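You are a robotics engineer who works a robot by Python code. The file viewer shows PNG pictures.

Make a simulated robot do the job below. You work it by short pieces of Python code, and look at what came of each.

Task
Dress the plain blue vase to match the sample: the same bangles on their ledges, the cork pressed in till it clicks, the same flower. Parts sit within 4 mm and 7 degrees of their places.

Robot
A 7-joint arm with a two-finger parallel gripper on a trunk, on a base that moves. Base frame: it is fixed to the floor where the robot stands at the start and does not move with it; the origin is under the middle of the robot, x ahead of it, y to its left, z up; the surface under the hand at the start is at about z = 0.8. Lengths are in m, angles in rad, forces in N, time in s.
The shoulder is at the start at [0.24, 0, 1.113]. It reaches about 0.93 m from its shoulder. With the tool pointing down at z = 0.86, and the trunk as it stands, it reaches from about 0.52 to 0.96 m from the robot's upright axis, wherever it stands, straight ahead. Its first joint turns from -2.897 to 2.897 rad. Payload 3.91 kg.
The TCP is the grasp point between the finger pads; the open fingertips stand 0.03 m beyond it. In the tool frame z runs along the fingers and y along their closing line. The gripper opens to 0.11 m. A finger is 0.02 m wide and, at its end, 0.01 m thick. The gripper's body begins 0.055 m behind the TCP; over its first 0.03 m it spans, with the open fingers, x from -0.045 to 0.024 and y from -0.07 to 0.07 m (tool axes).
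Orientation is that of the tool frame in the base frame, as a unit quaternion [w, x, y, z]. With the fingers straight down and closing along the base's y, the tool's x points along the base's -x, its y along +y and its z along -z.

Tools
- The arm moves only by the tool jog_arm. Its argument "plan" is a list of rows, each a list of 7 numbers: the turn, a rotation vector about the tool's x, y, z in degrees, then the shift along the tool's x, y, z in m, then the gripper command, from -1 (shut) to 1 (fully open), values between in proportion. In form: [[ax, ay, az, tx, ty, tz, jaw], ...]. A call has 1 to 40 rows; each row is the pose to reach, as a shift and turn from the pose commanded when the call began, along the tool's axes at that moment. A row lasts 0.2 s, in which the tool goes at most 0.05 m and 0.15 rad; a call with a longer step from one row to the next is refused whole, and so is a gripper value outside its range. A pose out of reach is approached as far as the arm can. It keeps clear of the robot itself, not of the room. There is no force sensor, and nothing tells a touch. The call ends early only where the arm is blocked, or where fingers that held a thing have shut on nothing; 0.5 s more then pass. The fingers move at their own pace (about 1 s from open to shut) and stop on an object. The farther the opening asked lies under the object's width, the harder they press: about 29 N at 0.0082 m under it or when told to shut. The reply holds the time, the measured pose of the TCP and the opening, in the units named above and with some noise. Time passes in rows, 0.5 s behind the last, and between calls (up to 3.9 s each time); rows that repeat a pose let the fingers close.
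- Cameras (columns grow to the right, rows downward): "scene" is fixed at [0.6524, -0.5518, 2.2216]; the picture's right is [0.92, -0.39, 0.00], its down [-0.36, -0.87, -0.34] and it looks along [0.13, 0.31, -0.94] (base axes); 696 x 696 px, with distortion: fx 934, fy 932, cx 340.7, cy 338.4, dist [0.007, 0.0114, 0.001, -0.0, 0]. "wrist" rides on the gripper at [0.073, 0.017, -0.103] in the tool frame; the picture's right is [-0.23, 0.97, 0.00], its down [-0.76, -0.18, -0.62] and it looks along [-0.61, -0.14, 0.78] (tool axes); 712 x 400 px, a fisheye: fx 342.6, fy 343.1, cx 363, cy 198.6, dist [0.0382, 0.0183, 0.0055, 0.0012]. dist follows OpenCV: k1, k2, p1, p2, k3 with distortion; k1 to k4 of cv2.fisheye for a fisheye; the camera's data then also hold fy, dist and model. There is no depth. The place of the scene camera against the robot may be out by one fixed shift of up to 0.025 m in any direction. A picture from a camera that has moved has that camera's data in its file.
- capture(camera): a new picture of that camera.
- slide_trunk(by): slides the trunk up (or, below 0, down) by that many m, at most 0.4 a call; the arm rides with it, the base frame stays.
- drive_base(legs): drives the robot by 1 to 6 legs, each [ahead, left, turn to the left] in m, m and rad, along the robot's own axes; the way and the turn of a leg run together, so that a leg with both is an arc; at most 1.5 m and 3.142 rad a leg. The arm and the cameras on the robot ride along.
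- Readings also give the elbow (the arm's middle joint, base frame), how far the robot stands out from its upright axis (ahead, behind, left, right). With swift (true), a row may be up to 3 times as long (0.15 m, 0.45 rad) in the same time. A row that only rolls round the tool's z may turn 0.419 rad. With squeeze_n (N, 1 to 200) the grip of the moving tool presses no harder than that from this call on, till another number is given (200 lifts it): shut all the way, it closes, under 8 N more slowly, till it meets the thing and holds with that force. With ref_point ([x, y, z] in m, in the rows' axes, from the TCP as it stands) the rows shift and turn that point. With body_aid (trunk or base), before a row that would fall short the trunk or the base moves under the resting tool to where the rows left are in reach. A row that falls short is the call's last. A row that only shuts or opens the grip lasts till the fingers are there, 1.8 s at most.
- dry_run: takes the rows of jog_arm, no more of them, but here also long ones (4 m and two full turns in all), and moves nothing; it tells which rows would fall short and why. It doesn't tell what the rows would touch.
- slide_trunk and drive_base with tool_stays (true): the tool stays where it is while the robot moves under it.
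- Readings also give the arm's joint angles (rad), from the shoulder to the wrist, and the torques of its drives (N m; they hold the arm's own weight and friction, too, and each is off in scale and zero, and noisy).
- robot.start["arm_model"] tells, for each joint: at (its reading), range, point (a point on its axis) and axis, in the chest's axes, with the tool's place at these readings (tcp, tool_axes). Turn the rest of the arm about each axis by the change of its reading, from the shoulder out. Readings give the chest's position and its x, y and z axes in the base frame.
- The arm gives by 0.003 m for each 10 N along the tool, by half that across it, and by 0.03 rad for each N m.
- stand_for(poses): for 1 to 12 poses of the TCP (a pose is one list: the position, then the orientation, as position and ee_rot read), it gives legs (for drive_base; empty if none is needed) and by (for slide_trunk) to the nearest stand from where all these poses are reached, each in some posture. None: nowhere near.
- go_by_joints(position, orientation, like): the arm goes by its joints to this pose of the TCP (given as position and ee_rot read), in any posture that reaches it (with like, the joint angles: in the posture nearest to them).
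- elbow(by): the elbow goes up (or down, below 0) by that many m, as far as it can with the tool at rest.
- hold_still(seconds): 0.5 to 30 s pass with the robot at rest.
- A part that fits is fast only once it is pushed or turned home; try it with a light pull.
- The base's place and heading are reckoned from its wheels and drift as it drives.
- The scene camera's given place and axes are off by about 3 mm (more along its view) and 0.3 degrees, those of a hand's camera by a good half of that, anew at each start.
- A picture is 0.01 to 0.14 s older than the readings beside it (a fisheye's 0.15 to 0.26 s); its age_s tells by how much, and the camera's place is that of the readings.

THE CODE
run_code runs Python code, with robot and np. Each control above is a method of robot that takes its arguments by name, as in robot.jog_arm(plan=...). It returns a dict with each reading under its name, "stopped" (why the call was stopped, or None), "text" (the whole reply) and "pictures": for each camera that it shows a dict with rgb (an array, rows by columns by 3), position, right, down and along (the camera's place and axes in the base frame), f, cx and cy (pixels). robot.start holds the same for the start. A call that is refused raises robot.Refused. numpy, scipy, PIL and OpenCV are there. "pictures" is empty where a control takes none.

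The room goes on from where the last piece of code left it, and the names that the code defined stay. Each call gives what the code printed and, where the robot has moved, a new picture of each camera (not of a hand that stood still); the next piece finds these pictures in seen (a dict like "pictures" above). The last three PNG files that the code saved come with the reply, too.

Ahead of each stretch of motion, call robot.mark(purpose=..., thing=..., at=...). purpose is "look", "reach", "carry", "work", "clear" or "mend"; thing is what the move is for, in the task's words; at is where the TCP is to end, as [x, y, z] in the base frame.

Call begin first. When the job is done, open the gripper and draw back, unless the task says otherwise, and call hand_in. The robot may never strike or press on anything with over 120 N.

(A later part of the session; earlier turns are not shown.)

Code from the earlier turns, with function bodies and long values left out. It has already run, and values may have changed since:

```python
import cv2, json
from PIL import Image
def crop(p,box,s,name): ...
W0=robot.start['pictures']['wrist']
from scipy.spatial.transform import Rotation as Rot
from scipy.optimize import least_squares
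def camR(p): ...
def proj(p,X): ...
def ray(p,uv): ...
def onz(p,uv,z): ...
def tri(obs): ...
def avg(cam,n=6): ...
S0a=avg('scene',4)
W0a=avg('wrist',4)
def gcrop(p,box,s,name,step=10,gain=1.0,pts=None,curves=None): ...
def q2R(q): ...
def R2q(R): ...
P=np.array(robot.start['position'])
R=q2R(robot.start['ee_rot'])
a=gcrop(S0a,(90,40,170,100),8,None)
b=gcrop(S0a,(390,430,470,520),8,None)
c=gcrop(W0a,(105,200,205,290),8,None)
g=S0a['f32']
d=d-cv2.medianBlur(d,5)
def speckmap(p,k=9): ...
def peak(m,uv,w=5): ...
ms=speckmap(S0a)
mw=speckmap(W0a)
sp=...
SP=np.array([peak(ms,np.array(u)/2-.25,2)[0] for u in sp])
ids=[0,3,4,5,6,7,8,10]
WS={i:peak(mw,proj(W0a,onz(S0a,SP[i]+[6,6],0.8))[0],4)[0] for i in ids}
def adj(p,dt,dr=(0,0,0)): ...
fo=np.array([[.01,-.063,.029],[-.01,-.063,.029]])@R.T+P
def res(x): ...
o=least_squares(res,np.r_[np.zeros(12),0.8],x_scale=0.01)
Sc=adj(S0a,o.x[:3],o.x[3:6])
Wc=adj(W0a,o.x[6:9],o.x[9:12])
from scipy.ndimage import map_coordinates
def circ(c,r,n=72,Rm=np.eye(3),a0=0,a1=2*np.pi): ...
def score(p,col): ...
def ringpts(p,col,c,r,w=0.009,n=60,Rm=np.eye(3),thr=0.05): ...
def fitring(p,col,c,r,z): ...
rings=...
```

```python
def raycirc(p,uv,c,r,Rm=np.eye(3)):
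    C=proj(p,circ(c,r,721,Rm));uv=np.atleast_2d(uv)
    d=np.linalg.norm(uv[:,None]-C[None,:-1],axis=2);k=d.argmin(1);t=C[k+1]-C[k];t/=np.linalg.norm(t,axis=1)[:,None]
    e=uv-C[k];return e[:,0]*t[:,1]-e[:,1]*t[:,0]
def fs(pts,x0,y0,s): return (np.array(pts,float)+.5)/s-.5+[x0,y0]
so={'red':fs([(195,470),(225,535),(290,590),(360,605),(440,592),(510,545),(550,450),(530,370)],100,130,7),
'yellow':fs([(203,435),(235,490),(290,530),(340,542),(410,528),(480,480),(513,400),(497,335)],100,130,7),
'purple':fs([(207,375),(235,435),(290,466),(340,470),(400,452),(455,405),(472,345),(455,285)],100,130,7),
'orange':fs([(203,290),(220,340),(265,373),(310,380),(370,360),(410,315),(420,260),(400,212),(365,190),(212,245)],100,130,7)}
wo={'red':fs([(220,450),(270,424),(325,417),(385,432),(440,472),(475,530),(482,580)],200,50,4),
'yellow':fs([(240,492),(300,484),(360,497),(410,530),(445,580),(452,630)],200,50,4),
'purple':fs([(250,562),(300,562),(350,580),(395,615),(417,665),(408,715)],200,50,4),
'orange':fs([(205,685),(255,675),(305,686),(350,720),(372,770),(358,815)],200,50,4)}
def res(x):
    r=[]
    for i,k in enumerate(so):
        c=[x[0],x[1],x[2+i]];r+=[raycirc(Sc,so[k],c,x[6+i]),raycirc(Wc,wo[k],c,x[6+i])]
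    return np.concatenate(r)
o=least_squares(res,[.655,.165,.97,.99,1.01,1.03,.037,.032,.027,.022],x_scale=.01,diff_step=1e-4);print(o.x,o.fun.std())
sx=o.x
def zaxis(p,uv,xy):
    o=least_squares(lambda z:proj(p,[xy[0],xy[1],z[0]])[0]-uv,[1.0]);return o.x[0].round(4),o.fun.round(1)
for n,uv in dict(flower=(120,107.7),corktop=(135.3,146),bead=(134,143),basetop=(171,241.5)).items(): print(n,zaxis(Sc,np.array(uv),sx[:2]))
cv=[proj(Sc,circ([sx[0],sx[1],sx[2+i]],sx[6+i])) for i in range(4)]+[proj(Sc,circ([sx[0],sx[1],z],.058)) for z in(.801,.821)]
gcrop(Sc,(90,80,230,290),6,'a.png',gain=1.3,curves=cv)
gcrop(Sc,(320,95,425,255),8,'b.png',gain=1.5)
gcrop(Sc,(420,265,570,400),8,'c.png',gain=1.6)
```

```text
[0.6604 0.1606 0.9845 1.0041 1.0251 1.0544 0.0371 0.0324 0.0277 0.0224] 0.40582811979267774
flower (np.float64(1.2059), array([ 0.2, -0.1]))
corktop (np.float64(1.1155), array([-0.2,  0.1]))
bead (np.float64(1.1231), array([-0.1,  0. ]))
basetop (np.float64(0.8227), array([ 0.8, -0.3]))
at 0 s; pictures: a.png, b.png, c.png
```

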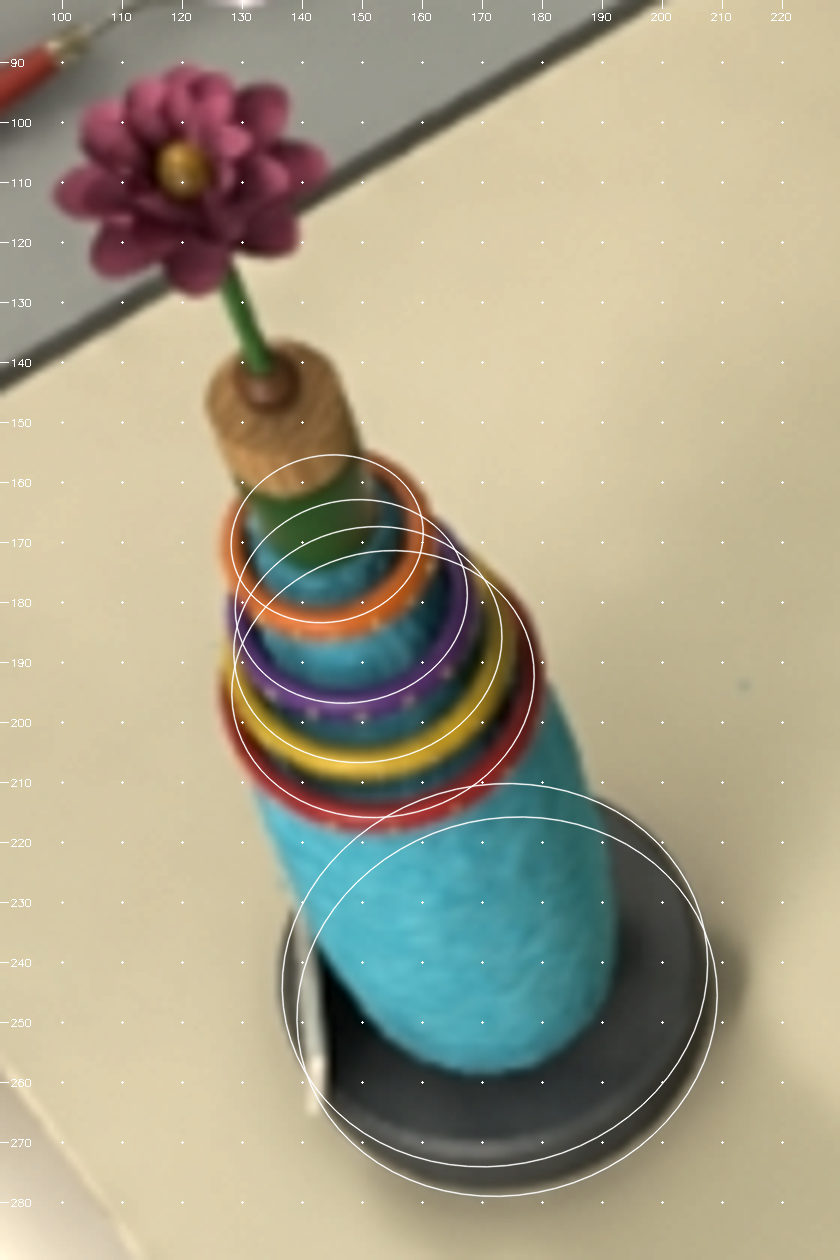

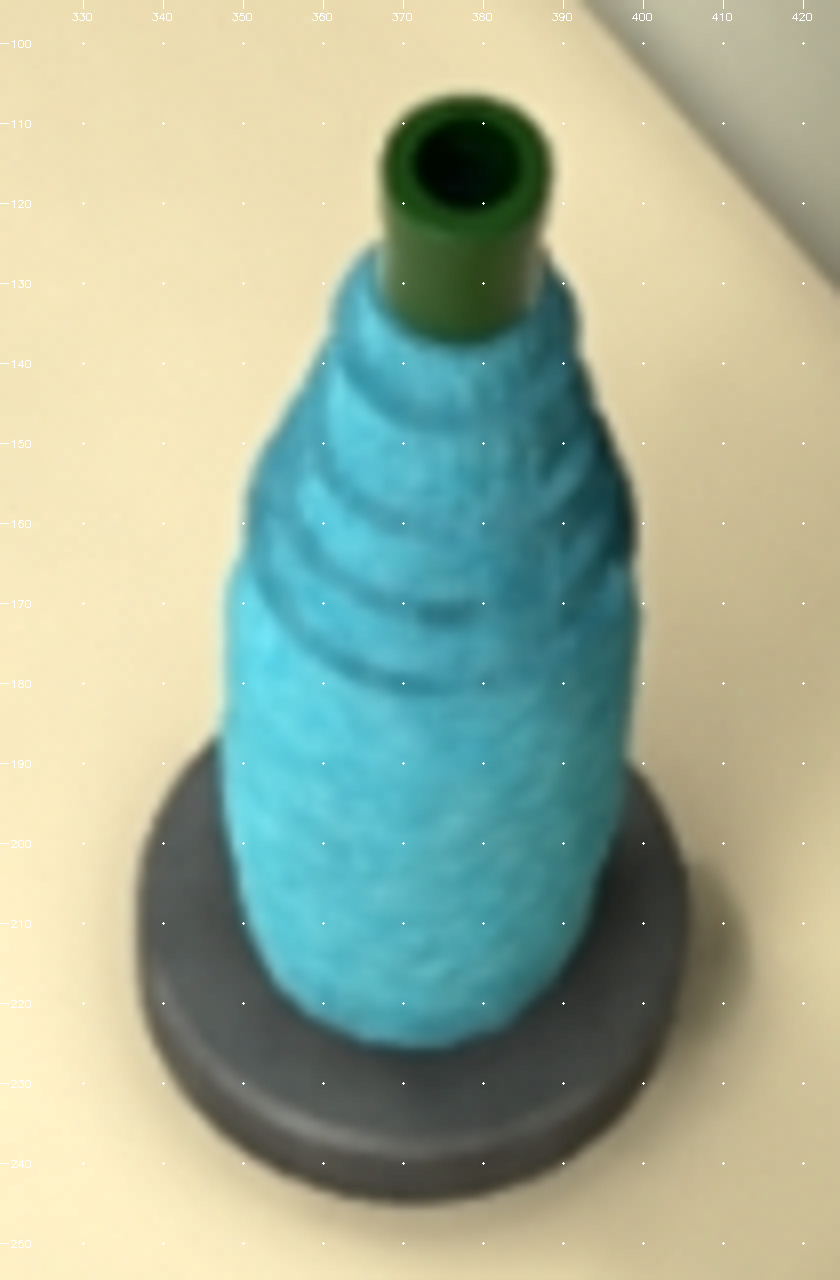

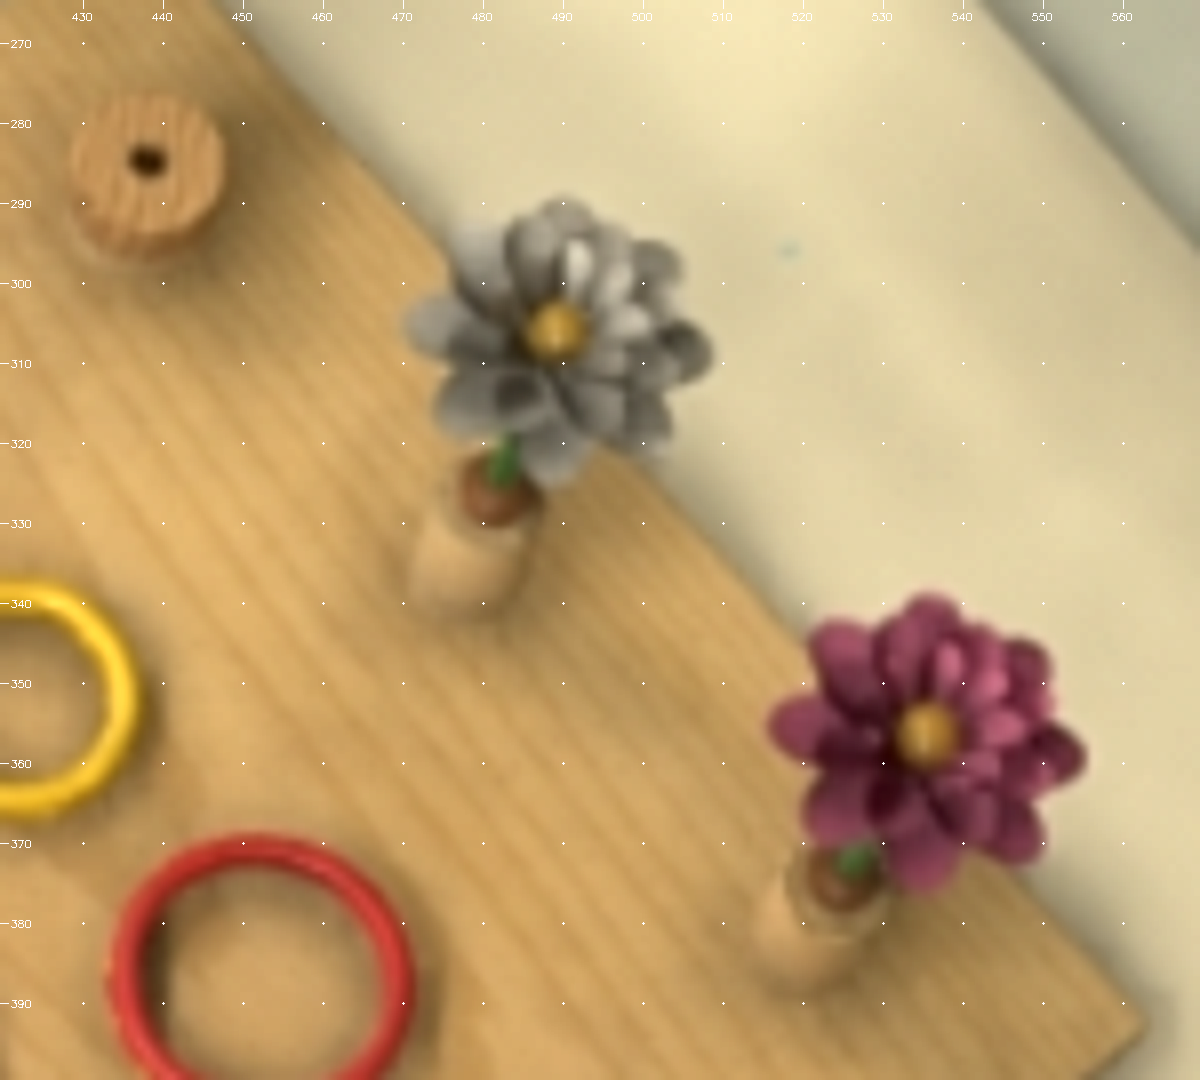

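```python
vt=fs([(137,900),(150,825),(185,770),(215,738),(632,760),(670,820),(689,900)],320,95,8)
vb=fs([(165,1060),(230,1145),(320,1190),(410,1203),(510,1185),(600,1130),(665,1035)],320,95,8)
st=fs([(254,790),(262,735),(630,583),(700,630),(745,710)],100,130,7)
sb=fs([(340,970),(420,1022),(510,1037),(600,1018),(690,960),(750,870)],100,130,7)
def res(x):
    return np.concatenate([raycirc(Sc,vt,[x[0],x[1],x[3]],x[2]),raycirc(Sc,vb,[x[0],x[1],x[4]],x[2]),raycirc(Sc,st,[sx[0],sx[1],x[3]],x[2]),raycirc(Sc,sb,[sx[0],sx[1],x[4]],x[2])])
o=least_squares(res,[.985,.09,.057,.82,.803],x_scale=.01,diff_step=1e-4);print(o.x,o.fun.std())
V=o.x[:2];print('neck top',zaxis(Sc,np.array([378,115.1]),V))
print('neck r',np.linalg.norm(np.diff(onz(Sc,[(367.3,115.1),(388.7,115.1)],1.097),axis=0))/2,np.linalg.norm(np.diff(onz(Sc,[(371.2,115.1),(384.8,115.1)],1.097),axis=0))/2)
F=onz(Sc,(521,382.3),.807)[0];print('flower',F,zaxis(Sc,np.array([525,374]),F),zaxis(Sc,np.array([535.3,356.3]),F))
G=onz(Sc,(478,336),.807)[0];print('gflower',G,zaxis(Sc,np.array([481.6,326]),G),zaxis(Sc,np.array([489,306]),G))
print('cork',onz(Sc,(438,284.7),.845))
print('table',onz(Sc,[(35.5,178),(318,12),(400,695),(485,695),(695,525),(695,430)],0.801))
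print('wall',onz(Wc,[(80,0),(133,66),(155,100)],0),'corner',onz(Wc,[(21,229)],.801))
print('posts',onz(Sc,[(17,463),(57,598)],0))
gcrop(Sc,(0,400,200,696),4,'a.png',step=50,gain=1.3)
def toolR(tilt,yaw):
    t=np.radians(tilt);M=np.array([[np.cos(t),0,np.sin(t)],[0,-1,0],[np.sin(t),0,-np.cos(t)]]).T
    return Rot.from_euler('z',yaw,degrees=True).as_matrix()@M
def pose(p,tilt,yaw): return [float(v) for v in list(p)+R2q(toolR(tilt,yaw))]
ps=[pose([.87,-.22,.835],40,15),pose([.97,.08,1.15],40,35),pose([.97,.08,1.01],40,35),pose([1.008,-.315,.84],0,15),pose([.985,.09,1.17],0,35),pose([1.03,-.09,.85],0,25),pose([1.07,-.28,.88],70,10)]
print(robot.stand_for(poses=ps))
```

```text
[0.9846 0.0875 0.0572 0.8272 0.8051] 0.2854686447270981
neck top (np.float64(1.0999), array([-0.6, -0. ]))
neck r 0.014822240790132253 0.009419748368795125
flower [ 1.083  -0.2761  0.807 ] (np.float64(0.8474), array([0.8, 0.5])) (np.float64(0.9305), array([1.3, 0.8]))
gflower [ 1.0547 -0.18    0.807 ] (np.float64(0.8517), array([0.4, 0.2])) (np.float64(0.9343), array([1.1, 0.4]))
cork [[ 1.0232 -0.0875  0.845 ]]
table [[ 0.4863  0.3751  0.801 ]
 [ 1.0625  0.5069  0.801 ]
 [ 0.7205 -0.6203  0.801 ]
 [ 0.8306 -0.6668  0.801 ]
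 [ 1.2233 -0.5753  0.801 ]
 [ 1.2977 -0.4485  0.801 ]]
wall [[ 0.2261 -0.8147  0.    ]
 [ 0.5694 -0.7104  0.    ]
 [ 0.7399 -0.6865  0.    ]] corner [[ 0.7354 -0.6828  0.801 ]]
posts [[ 0.1283  0.1788  0.    ]
 [ 0.1245 -0.1589  0.    ]]
{'stopped': None, 'text': 'legs: [[0.225, -0.075, 0.0]]\nby: 0.0', 'legs': [[0.225, -0.075, 0.0]], 'by': 0.0, 'pictures': {}}
at 0 s; pictures: scene, wrist, a.png
```

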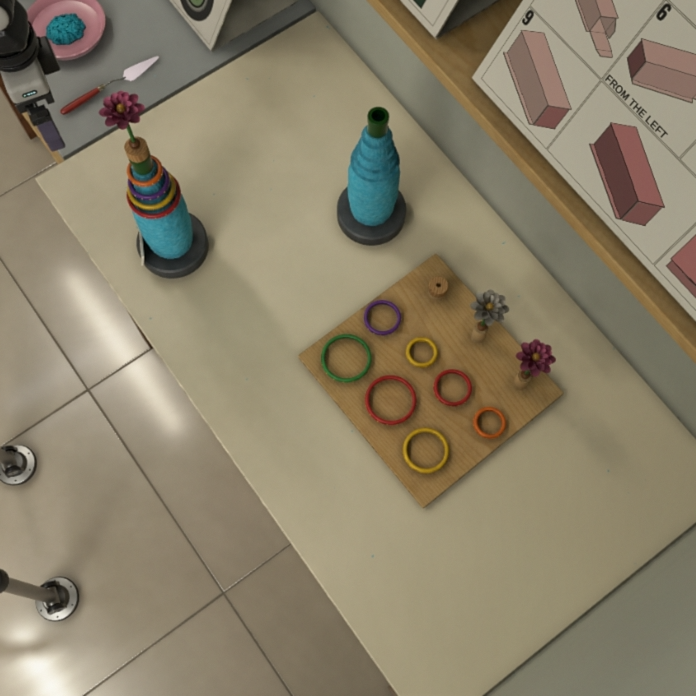

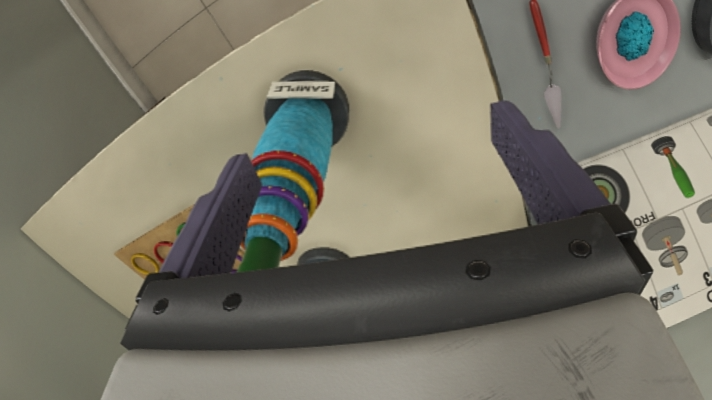

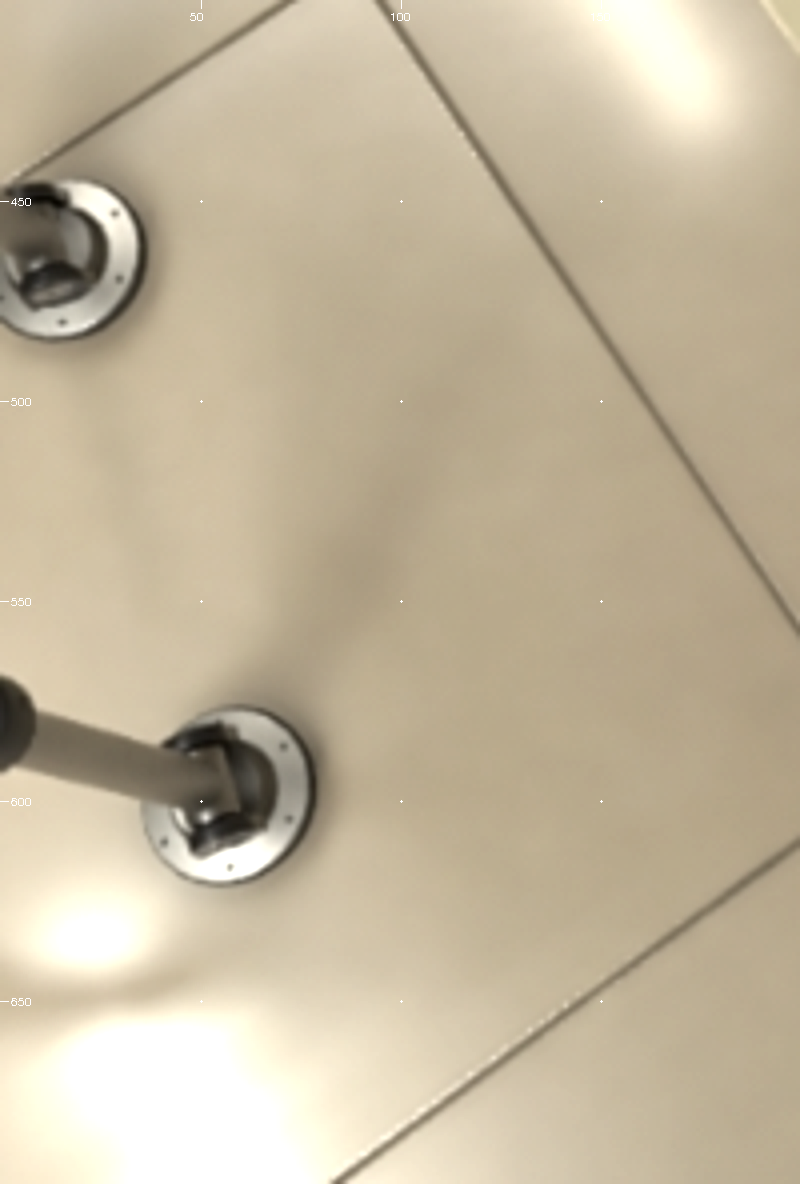

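```python
AM=robot.start['arm_model'];qat=np.array(AM['at']);RG=np.array(AM['range']);PT=np.array(AM['point']);AX=np.array(AM['axis']);AX/=np.linalg.norm(AX,axis=1)[:,None]
def rodr(a,t):
    K=np.array([[0,-a[2],a[1]],[a[2],0,-a[0]],[-a[1],a[0],0]]);return np.eye(3)+np.sin(t)*K+(1-np.cos(t))*K@K
def fk(q,Cp=np.zeros(3),CR=np.eye(3)):
    Rm=CR.copy();t=np.array(Cp,float);pts=[]
    for i in range(7):
        pts.append(Rm@PT[i]+t);Ri=rodr(AX[i],q[i]-qat[i]);t=t+Rm@(PT[i]-Ri@PT[i]);Rm=Rm@Ri
    return Rm@np.array(AM['tcp'])+t,Rm@np.array(AM['tool_axes']).T,np.array(pts)
def ik(p,Rt,q0,Cp,CR,q2=None):
    def f(q):
        a,b,_=fk(q,Cp,CR);r=np.r_[a-p,0.2*Rot.from_matrix(b@Rt.T).as_rotvec()]
        return np.r_[r,0.1*(q[1]-q2)] if q2 is not None else np.r_[r,1e-3*(q-q0)]
    o=least_squares(f,np.clip(q0,RG[:,0]+1e-3,RG[:,1]-1e-3),bounds=(RG[:,0],RG[:,1]),max_nfev=60);return o.x,np.linalg.norm(o.fun[:6])
def chest(b,z=1.1125):
    CR=Rot.from_euler('z',b[2]).as_matrix();return np.array([b[0],b[1],z])+CR@[.14,0,0],CR
def clear(pts):
    seg=np.vstack([np.linspace(pts[i],pts[j],15) for i,j in((1,3),(3,4),(4,5))])
    sm=np.array([[.66,.1606,z] for z in np.linspace(.8,1.21,30)])
    return np.linalg.norm(seg[:,None]-sm[None],axis=2).min()
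tests=dict(red=([.865,-.228,.835],40,20),yel=([.88,-.32,.835],40,20),vhi=([.975,.075,1.15],40,50),vlo=([.975,.075,1.01],40,50),orange=([1.008,-.315,.84],0,20),orange20=([1.0,-.315,.84],20,20),v0=([.985,.088,1.16],0,45),v20=([.98,.083,1.17],20,45),cork=([1.023,-.088,.85],0,30),fl=([1.07,-.28,.885],65,10),flv=([.975,.075,1.2],65,50))
for b in [(.27,-.32,-.2),(.27,-.32,-.1)]:
    Cp,CR=chest(b);print(b)
    for n,(p,t,y) in tests.items():
        for q2 in(1.3,1.7,2.1):
            q,e=ik(np.array(p),toolR(t,y),np.array([-1.2,q2,1.4,1.4,1.0,1.4,-.3]),Cp,CR,q2)
            print('  ',n,q.round(2),round(e,4),round(clear(fk(q,Cp,CR)[2]),3))
```

```text
(0.27, -0.32, -0.2)
   red [-1.94  1.3   1.96  2.54  2.7   1.34 -1.27] 0.0 0.253
   red [-1.75  1.7   2.09  2.54  2.7   1.15 -1.69] 0.0 0.206
   red [-1.43  2.1   2.35  2.54  2.81  0.96 -2.22] 0.0 0.241
   yel [-1.58  1.3   1.97  2.55  2.74  1.58 -1.56] 0.0 0.206
   yel [-1.38  1.7   2.09  2.55  2.64  1.39 -1.96] 0.0 0.208
   yel [-1.06  2.1   2.35  2.55  2.63  1.14 -2.42] 0.0 0.314
   vhi [-1.43  1.3   0.68  1.61  2.53  1.91 -0.6 ] 0.0 0.188
   vhi [-1.72  1.7   1.19  1.61  1.99  1.53 -0.91] 0.0 0.155
   vhi [-1.8   2.1   1.57  1.61  1.62  1.13 -1.01] 0.0 0.212
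   vlo [-1.72  1.3   1.18  1.74  2.36  1.56 -0.88] 0.0 0.159
   vlo [-1.8   1.7   1.54  1.74  2.06  1.23 -1.12] 0.0 0.153
   vlo [-1.74  2.1   1.91  1.74  1.79  0.85 -1.28] 0.0 0.189
   orange [-1.2   1.3   1.52  1.77  1.83  1.67 -1.1 ] 0.0 0.263
   orange [-1.15  1.7   1.85  1.77  1.5   1.27 -1.14] 0.0 0.268
   orange [-0.92  2.1   2.31  1.77  1.03  0.83 -0.98] 0.0 0.357
   orange20 [-1.31  1.3   1.62  2.04  2.17  1.54 -1.26] 0.0 0.235
   orange20 [-1.24  1.7   1.87  2.04  1.96  1.18 -1.46] 0.0 0.242
   orange20 [-1.03  2.1   2.22  2.04  1.76  0.75 -1.61] 0.0 0.329
   v0 [-1.34  1.7   0.96  0.85  1.9   2.01 -0.44] 0.0226 0.187
   v0 [-1.29  1.8   1.11  0.68  1.79  2.01 -0.38] 0.0057 0.205
   v0 [-1.24  2.1   2.08  0.61  0.87  1.75 -0.27] 0.0 0.249
   v20 [-1.38  1.49  0.69  1.25  2.26  2.01 -0.49] 0.0108 0.181
   v20 [-1.51  1.7   1.03  1.19  1.88  1.84 -0.59] 0.0 0.163
   v20 [-1.61  2.1   1.62  1.19  1.25  1.43 -0.59] 0.0 0.212
   cork [-1.4   1.3   1.4   1.42  1.87  1.69 -0.71] 0.0 0.216
   cork [-1.37  1.7   1.88  1.42  1.39  1.29 -0.73] 0.0 0.212
   cork [-1.06  2.09  2.57  1.42  0.67  0.87 -0.45] 0.0002 0.305
   fl [-1.46  1.32  1.76  2.12  2.86  1.09 -1.31] 0.0213 0.209
   fl [-1.31  1.7   1.99  2.12  2.86  1.05 -1.78] 0.0195 0.223
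   fl [-1.    2.08  2.36  2.12  2.86  1.   -2.32] 0.0205 0.329
   flv [-1.59  1.3   0.83  1.84  2.68  1.61 -0.72] 0.0 0.179
   flv [-1.83  1.7   1.21  1.84  2.35  1.33 -1.1 ] 0.0 0.169
   flv [-1.92  2.1   1.5   1.84  2.14  1.01 -1.38] 0.0 0.224
(0.27, -0.32, -0.1)
   red [-1.77  1.3   1.98  2.57  2.73  1.41 -1.35] 0.0009 0.221
   red [-1.57  1.7   2.1   2.57  2.71  1.22 -1.77] 0.0009 0.173
   red [-1.25  2.1   2.36  2.57  2.78  1.02 -2.28] 0.0009 0.228
   yel [-1.38  1.3   1.97  2.55  2.75  1.65 -1.64] 0.0 0.186
   yel [-1.19  1.7   2.09  2.55  2.62  1.45 -2.04] 0.0 0.205
   yel [-0.87  2.1   2.35  2.55  2.58  1.18 -2.48] 0.0 0.32
   vhi [-1.34  1.3   0.71  1.68  2.5   1.95 -0.66] 0.0 0.17
   vhi [-1.63  1.7   1.18  1.68  1.99  1.56 -0.97] 0.0 0.139
   vhi [-1.72  2.1   1.53  1.68  1.64  1.17 -1.07] 0.0 0.199
   vlo [-1.63  1.3   1.2   1.81  2.36  1.6  -0.93] 0.0 0.143
   vlo [-1.71  1.7   1.53  1.81  2.07  1.27 -1.18] 0.0 0.137
   vlo [-1.65  2.1   1.87  1.81  1.83  0.89 -1.35] 0.0 0.174
   orange [-1.06  1.3   1.53  1.79  1.83  1.67 -1.16] 0.0 0.251
   orange [-1.02  1.7   1.85  1.79  1.5   1.27 -1.2 ] 0.0 0.258
   orange [-0.79  2.1   2.3   1.79  1.05  0.83 -1.05] 0.0 0.346
   orange20 [-1.17  1.3   1.63  2.05  2.18  1.56 -1.32] 0.0 0.224
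   orange20 [-1.09  1.7   1.87  2.05  1.96  1.21 -1.52] 0.0 0.234
   orange20 [-0.88  2.1   2.22  2.05  1.77  0.78 -1.68] 0.0 0.321
   v0 [-1.29  1.7   1.01  0.98  1.8   2.01 -0.54] 0.0222 0.162
   v0 [-1.25  1.79  1.15  0.85  1.68  2.01 -0.5 ] 0.0054 0.178
   v0 [-1.25  2.1   1.87  0.8   0.99  1.74 -0.41] 0.0 0.221
   v20 [-1.32  1.5   0.76  1.34  2.16  2.01 -0.58] 0.0113 0.158
   v20 [-1.43  1.7   1.04  1.29  1.84  1.85 -0.67] 0.0 0.145
   v20 [-1.54  2.1   1.57  1.29  1.27  1.44 -0.66] 0.0 0.198
   cork [-1.3   1.3   1.42  1.49  1.85  1.69 -0.77] 0.0 0.193
   cork [-1.27  1.7   1.86  1.49  1.41  1.29 -0.8 ] 0.0 0.188
   cork [-0.98  2.1   2.51  1.49  0.74  0.86 -0.54] 0.0 0.283
   fl [-1.31  1.34  1.77  2.14  2.86  1.16 -1.36] 0.0234 0.191
   fl [-1.15  1.72  2.01  2.14  2.86  1.12 -1.84] 0.0184 0.216
   fl [-0.82  2.1   2.4   2.14  2.86  1.05 -2.39] 0.0162 0.332
   flv [-1.48  1.3   0.84  1.9   2.68  1.66 -0.76] 0.0 0.162
   flv [-1.73  1.7   1.2   1.9   2.36  1.39 -1.14] 0.0 0.153
   flv [-1.83  2.1   1.47  1.9   2.15  1.07 -1.41] 0.0 0.212
at 0 s; pictures: none, as the robot has not moved
```

```python
tests=dict(red=([.868,-.216,.835],40,-22),yel=([.885,-.31,.835],40,-22),vhi=([.972,.082,1.145],40,25),vlo=([.972,.082,1.01],40,25),purple=([.926,-.092,.84],0,0),orange=([1.008,-.315,.84],0,0),v0=([.985,.088,1.145],0,25),v0c=([.985,.088,1.165],0,25),v15=([.98,.085,1.165],15,25),cork=([1.023,-.088,.85],0,10),fl=([1.07,-.27,.885],60,-25),flv=([.972,.082,1.2],60,25))
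for b,z in [((.26,-.30,-.17),1.1125),((.26,-.30,-.17),1.16)]:
    Cp,CR=chest(b,z);print(b,z)
    for n,(p,t,y) in tests.items():
        for q2 in(1.5,1.8,2.1):
            q,e=ik(np.array(p),toolR(t,y),np.array([-1.2,q2,1.4,1.4,1.0,1.4,-.3]),Cp,CR,q2)
            print('  ',n,q.round(2),round(e,4),round(clear(fk(q,Cp,CR)[2]),3))
```

```text
(0.26, -0.3, -0.17) 1.1125
   red [-1.98  1.5   1.95  2.4   2.15  0.71 -0.39] 0.0 0.213
   red [-1.83  1.8   2.09  2.4   2.35  0.44 -0.77] 0.0 0.198
   red [-1.65  2.06  2.26  2.4   2.86  0.28 -1.46] 0.0036 0.203
   yel [-1.7   1.5   1.98  2.47  2.46  0.85 -0.85] 0.0 0.186
   yel [-1.54  1.8   2.11  2.47  2.64  0.65 -1.26] 0.0 0.172
   yel [-1.36  2.05  2.26  2.47  2.86  0.54 -1.7 ] 0.0055 0.211
   vhi [-1.68  1.5   0.99  1.63  1.94  1.52 -0.43] 0.0 0.117
   vhi [-1.81  1.8   1.3   1.63  1.65  1.2  -0.51] 0.0 0.131
   vhi [-1.86  2.1   1.57  1.63  1.34  0.9  -0.48] 0.0 0.176
   vlo [-1.83  1.5   1.37  1.76  1.96  1.17 -0.56] 0.0 0.118
   vlo [-1.85  1.8   1.62  1.76  1.76  0.88 -0.65] 0.0 0.124
   vlo [-1.79  2.1   1.9   1.76  1.53  0.58 -0.69] 0.0 0.147
   purple [-1.6   1.5   1.69  1.81  1.67  1.47 -0.38] 0.0 0.157
   purple [-1.53  1.8   1.94  1.81  1.42  1.17 -0.38] 0.0 0.166
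   purple [-1.33  2.1   2.29  1.81  1.07  0.83 -0.24] 0.0 0.218
   orange [-1.1   1.5   1.68  1.75  1.66  1.47 -0.83] 0.0 0.249
   orange [-1.02  1.8   1.95  1.75  1.39  1.16 -0.81] 0.0 0.274
   orange [-0.82  2.1   2.33  1.75  1.01  0.83 -0.66] 0.0 0.351
   v0 [-1.31  1.72  1.06  0.89  1.79  2.01 -0.17] 0.0121 0.169
   v0 [-1.28  1.8   1.21  0.79  1.66  1.99 -0.14] 0.0 0.181
   v0 [-1.28  2.1   1.95  0.79  0.94  1.7  -0.05] 0.0 0.219
   v0c [-1.3   1.76  1.07  0.85  1.77  2.01 -0.16] 0.0146 0.174
   v0c [-1.26  1.83  1.19  0.74  1.67  2.01 -0.11] 0.0018 0.19
   v0c [-1.25  2.1   1.92  0.72  0.97  1.76 -0.03] 0.0 0.227
   v15 [-1.35  1.57  0.78  1.16  2.03  2.01 -0.23] 0.0037 0.154
   v15 [-1.49  1.8   1.19  1.14  1.59  1.76 -0.29] 0.0 0.143
   v15 [-1.54  2.1   1.65  1.14  1.11  1.47 -0.22] 0.0 0.192
   cork [-1.34  1.5   1.64  1.44  1.63  1.49 -0.45] 0.0 0.184
   cork [-1.27  1.8   2.    1.44  1.27  1.19 -0.41] 0.0 0.203
   cork [-0.99  2.1   2.56  1.44  0.68  0.86 -0.16] 0.0 0.291
   fl [-1.49  1.5   1.86  1.98  2.38  0.37 -0.72] 0.0 0.168
   fl [-1.39  1.75  2.03  1.97  2.86  0.24 -1.42] 0.0043 0.177
   fl [-1.1   2.1   2.44  1.98  0.85 -0.43  0.25] 0.0 0.266
   flv [-1.79  1.5   1.    1.79  2.06  1.23 -0.53] 0.0 0.127
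   flv [-1.93  1.8   1.26  1.79  1.86  0.93 -0.67] 0.0 0.147
   flv [-2.    2.1   1.48  1.79  1.67  0.63 -0.75] 0.0 0.185
(0.26, -0.3, -0.17) 1.16
   red [-1.93  1.5   2.09  2.34  2.32  0.6  -0.48] 0.0 0.208
   red [-1.72  1.8   2.26  2.34  2.73  0.38 -1.12] 0.0 0.187
   red [-1.59  1.95  2.34  2.33  2.86  0.31 -1.4 ] 0.012 0.19
   yel [-1.64  1.5   2.13  2.41  2.64  0.77 -0.97] 0.0 0.178
   yel [-1.44  1.78  2.27  2.4   2.86  0.63 -1.45] 0.0021 0.172
   yel [-1.3   1.95  2.34  2.4   2.86  0.57 -1.65] 0.0163 0.211
   vhi [-1.75  1.5   1.14  1.69  1.93  1.39 -0.48] 0.0 0.117
   vhi [-1.84  1.8   1.41  1.69  1.67  1.09 -0.55] 0.0 0.141
   vhi [-1.85  2.1   1.68  1.69  1.39  0.79 -0.54] 0.0 0.188
   vlo [-1.85  1.5   1.49  1.77  2.    1.06 -0.6 ] 0.0 0.118
   vlo [-1.84  1.8   1.74  1.77  1.83  0.78 -0.73] 0.0 0.123
   vlo [-1.73  2.1   2.05  1.77  1.64  0.46 -0.81] 0.0 0.154
   purple [-1.58  1.5   1.81  1.77  1.69  1.35 -0.39] 0.0 0.158
   purple [-1.46  1.8   2.08  1.77  1.42  1.03 -0.38] 0.0 0.17
   purple [-1.18  2.1   2.52  1.77  0.96  0.66 -0.18] 0.0 0.252
   orange [-1.07  1.5   1.8   1.71  1.68  1.35 -0.83] 0.0 0.255
   orange [-0.96  1.8   2.09  1.71  1.39  1.03 -0.82] 0.0 0.293
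   orange [-0.66  2.1   2.57  1.71  0.87  0.66 -0.59] 0.0001 0.403
   v0 [-1.32  1.62  1.03  0.96  1.86  2.01 -0.19] 0.0064 0.165
   v0 [-1.36  1.8   1.39  0.92  1.49  1.85 -0.19] 0.0 0.174
   v0 [-1.31  2.1   2.04  0.92  0.88  1.57 -0.08] 0.0 0.232
   v0c [-1.32  1.66  1.04  0.93  1.83  2.01 -0.19] 0.0087 0.169
   v0c [-1.33  1.8   1.32  0.87  1.55  1.91 -0.17] 0.0 0.181
   v0c [-1.3   2.1   2.    0.87  0.9   1.62 -0.07] 0.0 0.237
   v15 [-1.4   1.5   0.85  1.24  2.01  1.96 -0.26] 0.0 0.146
   v15 [-1.55  1.8   1.32  1.24  1.51  1.63 -0.33] 0.0 0.149
   v15 [-1.57  2.1   1.75  1.24  1.08  1.34 -0.24] 0.0 0.21
   cork [-1.32  1.5   1.76  1.41  1.61  1.37 -0.45] 0.0 0.188
   cork [-1.2   1.8   2.16  1.41  1.21  1.05 -0.39] 0.0 0.217
   cork [-0.99  2.01  2.57  1.43  0.75  0.8  -0.2 ] 0.003 0.289
   fl [-1.45  1.5   1.98  1.92  2.69  0.29 -1.01] 0.0 0.17
   fl [-1.37  1.67  2.08  1.92  2.86  0.23 -1.36] 0.0118 0.177
   fl [-1.01  2.03  2.57  1.93  0.87 -0.52  0.23] 0.0025 0.288
   flv [-1.86  1.5   1.14  1.85  2.08  1.11 -0.59] 0.0 0.13
   flv [-1.96  1.8   1.37  1.85  1.94  0.82 -0.76] 0.0 0.156
   flv [-1.99  2.1   1.59  1.85  1.82  0.54 -0.9 ] 0.0 0.194
at 0 s; pictures: none, as the robot has not moved
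```

```python
def tcp_for(c,t,y,off): return np.array(c)-toolR(t,y)@np.array(off)
b=(.265,-.32,-.2)
for z in (1.1125,1.16):
  Cp,CR=chest(b,z);print(z)
  for n,c,t,off,ys in [('red',[.8824,-.2226,.811],40,[-.007,0,.027],(-20,0,20,55)),('yel',[.8995,-.3167,.811],40,[-.007,0,.027],(0,20,55)),('fl',[1.083,-.276,.88],60,[0,0,.015],(-50,-30,20,55,80)),('v',[.985,.088,1.12],0,[0,0,.026],(50,))]:
    for y in ys:
        out=[]
        for q2 in(1.4,1.8,2.1):
            q,e=ik(tcp_for(c,t,y,off),toolR(t,y),np.array([-1.2,q2,1.4,1.4,1.0,1.4,-.3]),Cp,CR,q2);out.append((q[2:].round(2),round(float(e),3)))
        print(n,y,*[f'{a} {e}' for a,e in out])
```

```text
1.1125
red -20 [ 1.89  2.37  2.09  0.79 -0.25] 0.0 [ 2.08  2.37  2.27  0.42 -0.69] 0.0 [ 2.27  2.37  2.86  0.24 -1.46] 0.003
red 0 [ 1.94  2.47  2.49  0.98 -0.88] 0.0 [ 2.1   2.47  2.66  0.73 -1.38] 0.0 [ 2.27  2.47  2.86  0.62 -1.81] 0.004
red 20 [ 1.96  2.51  2.67  1.3  -1.37] 0.0 [ 2.12  2.51  2.69  1.09 -1.8 ] 0.0 [ 2.33  2.51  2.78  0.94 -2.21] 0.0
red 55 [ 1.91  2.41  2.55  1.81 -2.03] 0.0 [ 2.09  2.41  2.35  1.53 -2.37] 0.0 [ 2.32  2.41  2.25  1.25 -2.62] 0.0
yel 0 [ 1.97  2.52  2.65  1.19 -1.23] 0.0 [ 2.12  2.52  2.72  0.99 -1.68] 0.0 [ 2.33  2.52  2.86  0.86 -2.12] 0.0
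yel 20 [ 1.96  2.51  2.69  1.53 -1.65] 0.0 [ 2.12  2.51  2.6   1.31 -2.05] 0.0 [ 2.33  2.51  2.6   1.12 -2.39] 0.0
yel 55 [ 1.88  2.34  2.43  1.95 -2.27] 0.0 [ 2.08  2.34  2.18  1.63 -2.57] 0.0 [ 2.32  2.34  2.04  1.31 -2.76] 0.0
fl -50 [1.73 1.68 0.95 0.61 0.98] 0.0 [ 2.12  1.68 -0.16  0.43  1.79] 0.0 [ 2.57  1.69 -1.03  0.64  2.4 ] 0.001
fl -30 [ 1.77  1.91  1.85  0.4  -0.06] 0.0 [ 2.06  1.91  2.86  0.05 -1.37] 0.002 [ 2.47  1.91  1.29 -0.41 -0.11] 0.0
fl 20 [ 1.81  2.08  2.86  1.31 -1.56] 0.004 [ 2.07  2.09  2.79  1.18 -1.99] 0.0 [ 2.39  2.09  2.74  1.04 -2.39] 0.0
fl 55 [ 1.76  1.84  2.75  1.89 -1.93] 0.0 [ 2.09  1.84  2.34  1.64 -2.28] 0.0 [ 2.51  1.84  2.05  1.32 -2.52] 0.0
fl 80 [ 1.84  1.52  2.36  2.01 -2.26] 0.007 [ 2.17  1.52  1.98  1.79 -2.44] 0.0 [ 2.57  1.53  1.66  1.49 -2.52] 0.003
v 50 [ 0.98  0.81  1.92  2.01 -0.51] 0.017 [ 1.15  0.63  1.78  2.   -0.44] 0.0 [ 2.14  0.63  0.82  1.71 -0.36] 0.0
1.16
red -20 [ 2.03  2.31  2.21  0.68 -0.3 ] 0.0 [ 2.25  2.31  2.65  0.35 -1.04] 0.0 [ 2.34  2.3   2.86  0.28 -1.4 ] 0.011
red 0 [ 2.08  2.4   2.65  0.89 -0.97] 0.0 [ 2.26  2.4   2.86  0.71 -1.55] 0.002 [ 2.35  2.4   2.86  0.64 -1.78] 0.016
red 20 [ 2.11  2.44  2.81  1.22 -1.46] 0.0 [ 2.3   2.44  2.85  1.06 -1.97] 0.0 [ 2.53  2.44  2.86  0.95 -2.38] 0.007
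red 55 [ 2.05  2.35  2.63  1.73 -2.11] 0.0 [ 2.26  2.35  2.42  1.45 -2.5 ] 0.0 [ 2.57  2.35  2.32  1.15 -2.81] 0.001
yel 0 [ 2.12  2.45  2.8   1.11 -1.32] 0.0 [ 2.29  2.45  2.86  0.97 -1.83] 0.003 [ 2.44  2.45  2.86  0.88 -2.16] 0.014
yel 20 [ 2.11  2.44  2.81  1.45 -1.74] 0.0 [ 2.3   2.44  2.72  1.27 -2.21] 0.0 [ 2.57  2.44  2.72  1.09 -2.6 ] 0.002
yel 55 [ 2.02  2.28  2.49  1.86 -2.34] 0.0 [ 2.24  2.28  2.23  1.53 -2.68] 0.0 [ 2.57  2.28  2.08  1.17 -2.91] 0.001
fl -50 [1.85 1.63 0.8  0.53 1.16] 0.0 [ 2.29  1.63 -0.52  0.46  2.14] 0.0 [ 2.57  1.65 -1.03  0.6   2.47] 0.005
fl -30 [ 1.89  1.86  1.91  0.27 -0.09] 0.0 [ 2.24  1.86  1.15 -0.19  0.31] 0.0 [ 2.57  1.86  1.23 -0.48 -0.04] 0.003
fl 20 [ 1.93  2.02  2.86  1.25 -1.68] 0.014 [ 2.23  2.03  2.86  1.16 -2.15] 0.0 [ 2.57  2.04  2.81  1.04 -2.55] 0.002
fl 55 [ 1.87  1.78  2.74  1.82 -2.03] 0.0 [ 2.25  1.78  2.32  1.55 -2.4 ] 0.0 [ 2.57  1.79  2.1   1.31 -2.58] 0.003
fl 80 [ 1.85  1.46  2.46  2.01 -2.27] 0.002 [ 2.36  1.46  1.89  1.65 -2.52] 0.0 [ 2.57  1.49  1.71  1.48 -2.57] 0.007
v 50 [ 0.95  0.88  1.98  2.01 -0.53] 0.011 [ 1.39  0.79  1.53  1.86 -0.53] 0.0 [ 2.19  0.79  0.78  1.58 -0.4 ] 0.0
at 0 s; pictures: none, as the robot has not moved
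```

```python
robot.mark(purpose='reach',thing='large red bangle',at=[0.875,-0.233,0.836])
r=robot.drive_base(legs=[[-0.07,-0.22,0],[0.342,-0.068,-0.2]])
print(r['text']);last=r
```

```text
clock: 4.5
position: [0.8683, -0.1614, 1.1384]
ee_rot: [0.001, 0.089, 0.996, 0.0]
grip_width: 0.11
joint angles: [-1.679, 1.819, 1.121, 1.899, 1.173, 1.895, 2.798]
joint torques: [0.91, 14.35, -9.13, -2.46, -0.04, 0.23, -0.1]
elbow: [0.5584, -0.0219, 1.2142]
trunk travel left (down, up): [-0.628, 0.054]
robot x, y, heading: [0.267, -0.3192, -0.178]
stands out: [0.609, 0.34, 0.416, 0.34]
chest position: [0.4052, -0.3453, 1.1126]
chest axes: [[0.9841, -0.1777, -0.0005], [0.1777, 0.9841, 0.0], [0.0005, -0.0001, 1.0]]
at 5 s; pictures: scene, wrist
```

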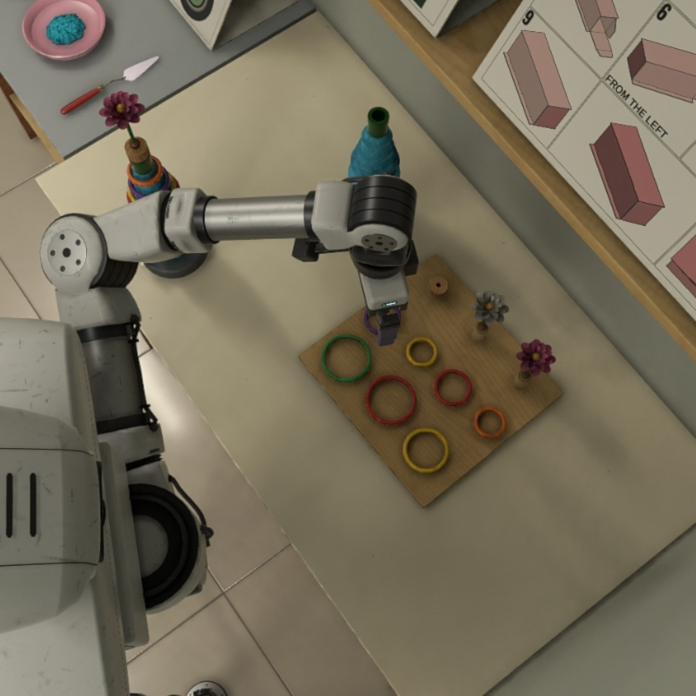

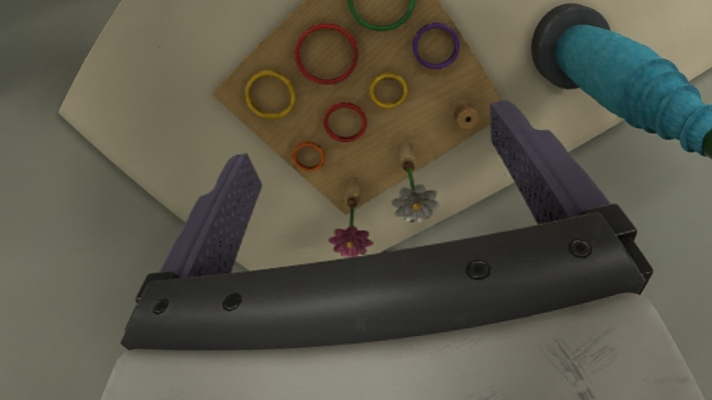

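```python
views=[]
def snap(r,name,n=3):
    w=avg('wrist',n);s=avg('scene',n)
    v=dict(name=name,w=w,s=s,P=np.array(r['position']),R=q2R(r['ee_rot']),q=np.array(r['joint angles']),g=r['grip_width'],Cp=np.array(r['chest position']),CR=np.array(r['chest axes']).T)
    views.append(v)
    print('cam in tool',v['R'].T@(w['position']-v['P']),Rot.from_matrix(v['R'].T@camR(w)).as_rotvec(),'fk err',fk(v['q'],v['Cp'],v['CR'])[0]-v['P'])
    return v
v1=snap(last,'above');W1=v1['w']
print('start',R.T@(W0['position']-P),Rot.from_matrix(R.T@camR(W0)).as_rotvec())
wr=dict(redL=(326.5,53),yelL=(270,94),purple=(436,45),yelS=(388.5,90),redS=(345.5,121.5),orange=(308,156))
for n,uv in wr.items():
    print(n,fitring(W1,rings[n][0],onz(W1,uv,0.811)[0],rings[n][2],0.811))
gcrop(W1,(200,0,520,270),4,'a.png',step=20,gain=1.8)
gcrop(v1['s'],(270,160,440,360),6,'b.png',step=20,gain=1.5)
gcrop(W1,(510,0,712,180),6,'c.png',step=20,gain=1.8)
```

```text
cam in tool [ 0.0722  0.0187 -0.1045] [-0.478  -0.6022  1.722 ] fk err [-0.0002  0.0008  0.0004]
start [ 0.0711  0.0175 -0.1046] [-0.4801 -0.5998  1.7254]
redL (array([ 0.8854, -0.2176,  0.037 ]), np.float64(0.006577766007184982), np.float64(0.00011349927291615801), 60)
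yelL (array([ 0.9029, -0.3115,  0.0317]), np.float64(0.008598883916437625), np.float64(0.00025684781438646743), 60)
purple (array([ 0.9282, -0.0856,  0.027 ]), np.float64(0.006679821436107158), np.float64(0.00013252179226959064), 60)
yelS (array([ 0.9626, -0.164 ,  0.0218]), np.float64(0.00848613681346178), np.float64(0.00021626201276291068), 60)
redS (array([ 0.983 , -0.2363,  0.0269]), np.float64(0.006615662297978997), np.float64(0.00016766397593749631), 60)
orange (array([ 1.0118, -0.3095,  0.0216]), np.float64(0.007822620322555303), np.float64(0.00020838413311439629), 60)
at 5 s; pictures: a.png, b.png, c.png
```

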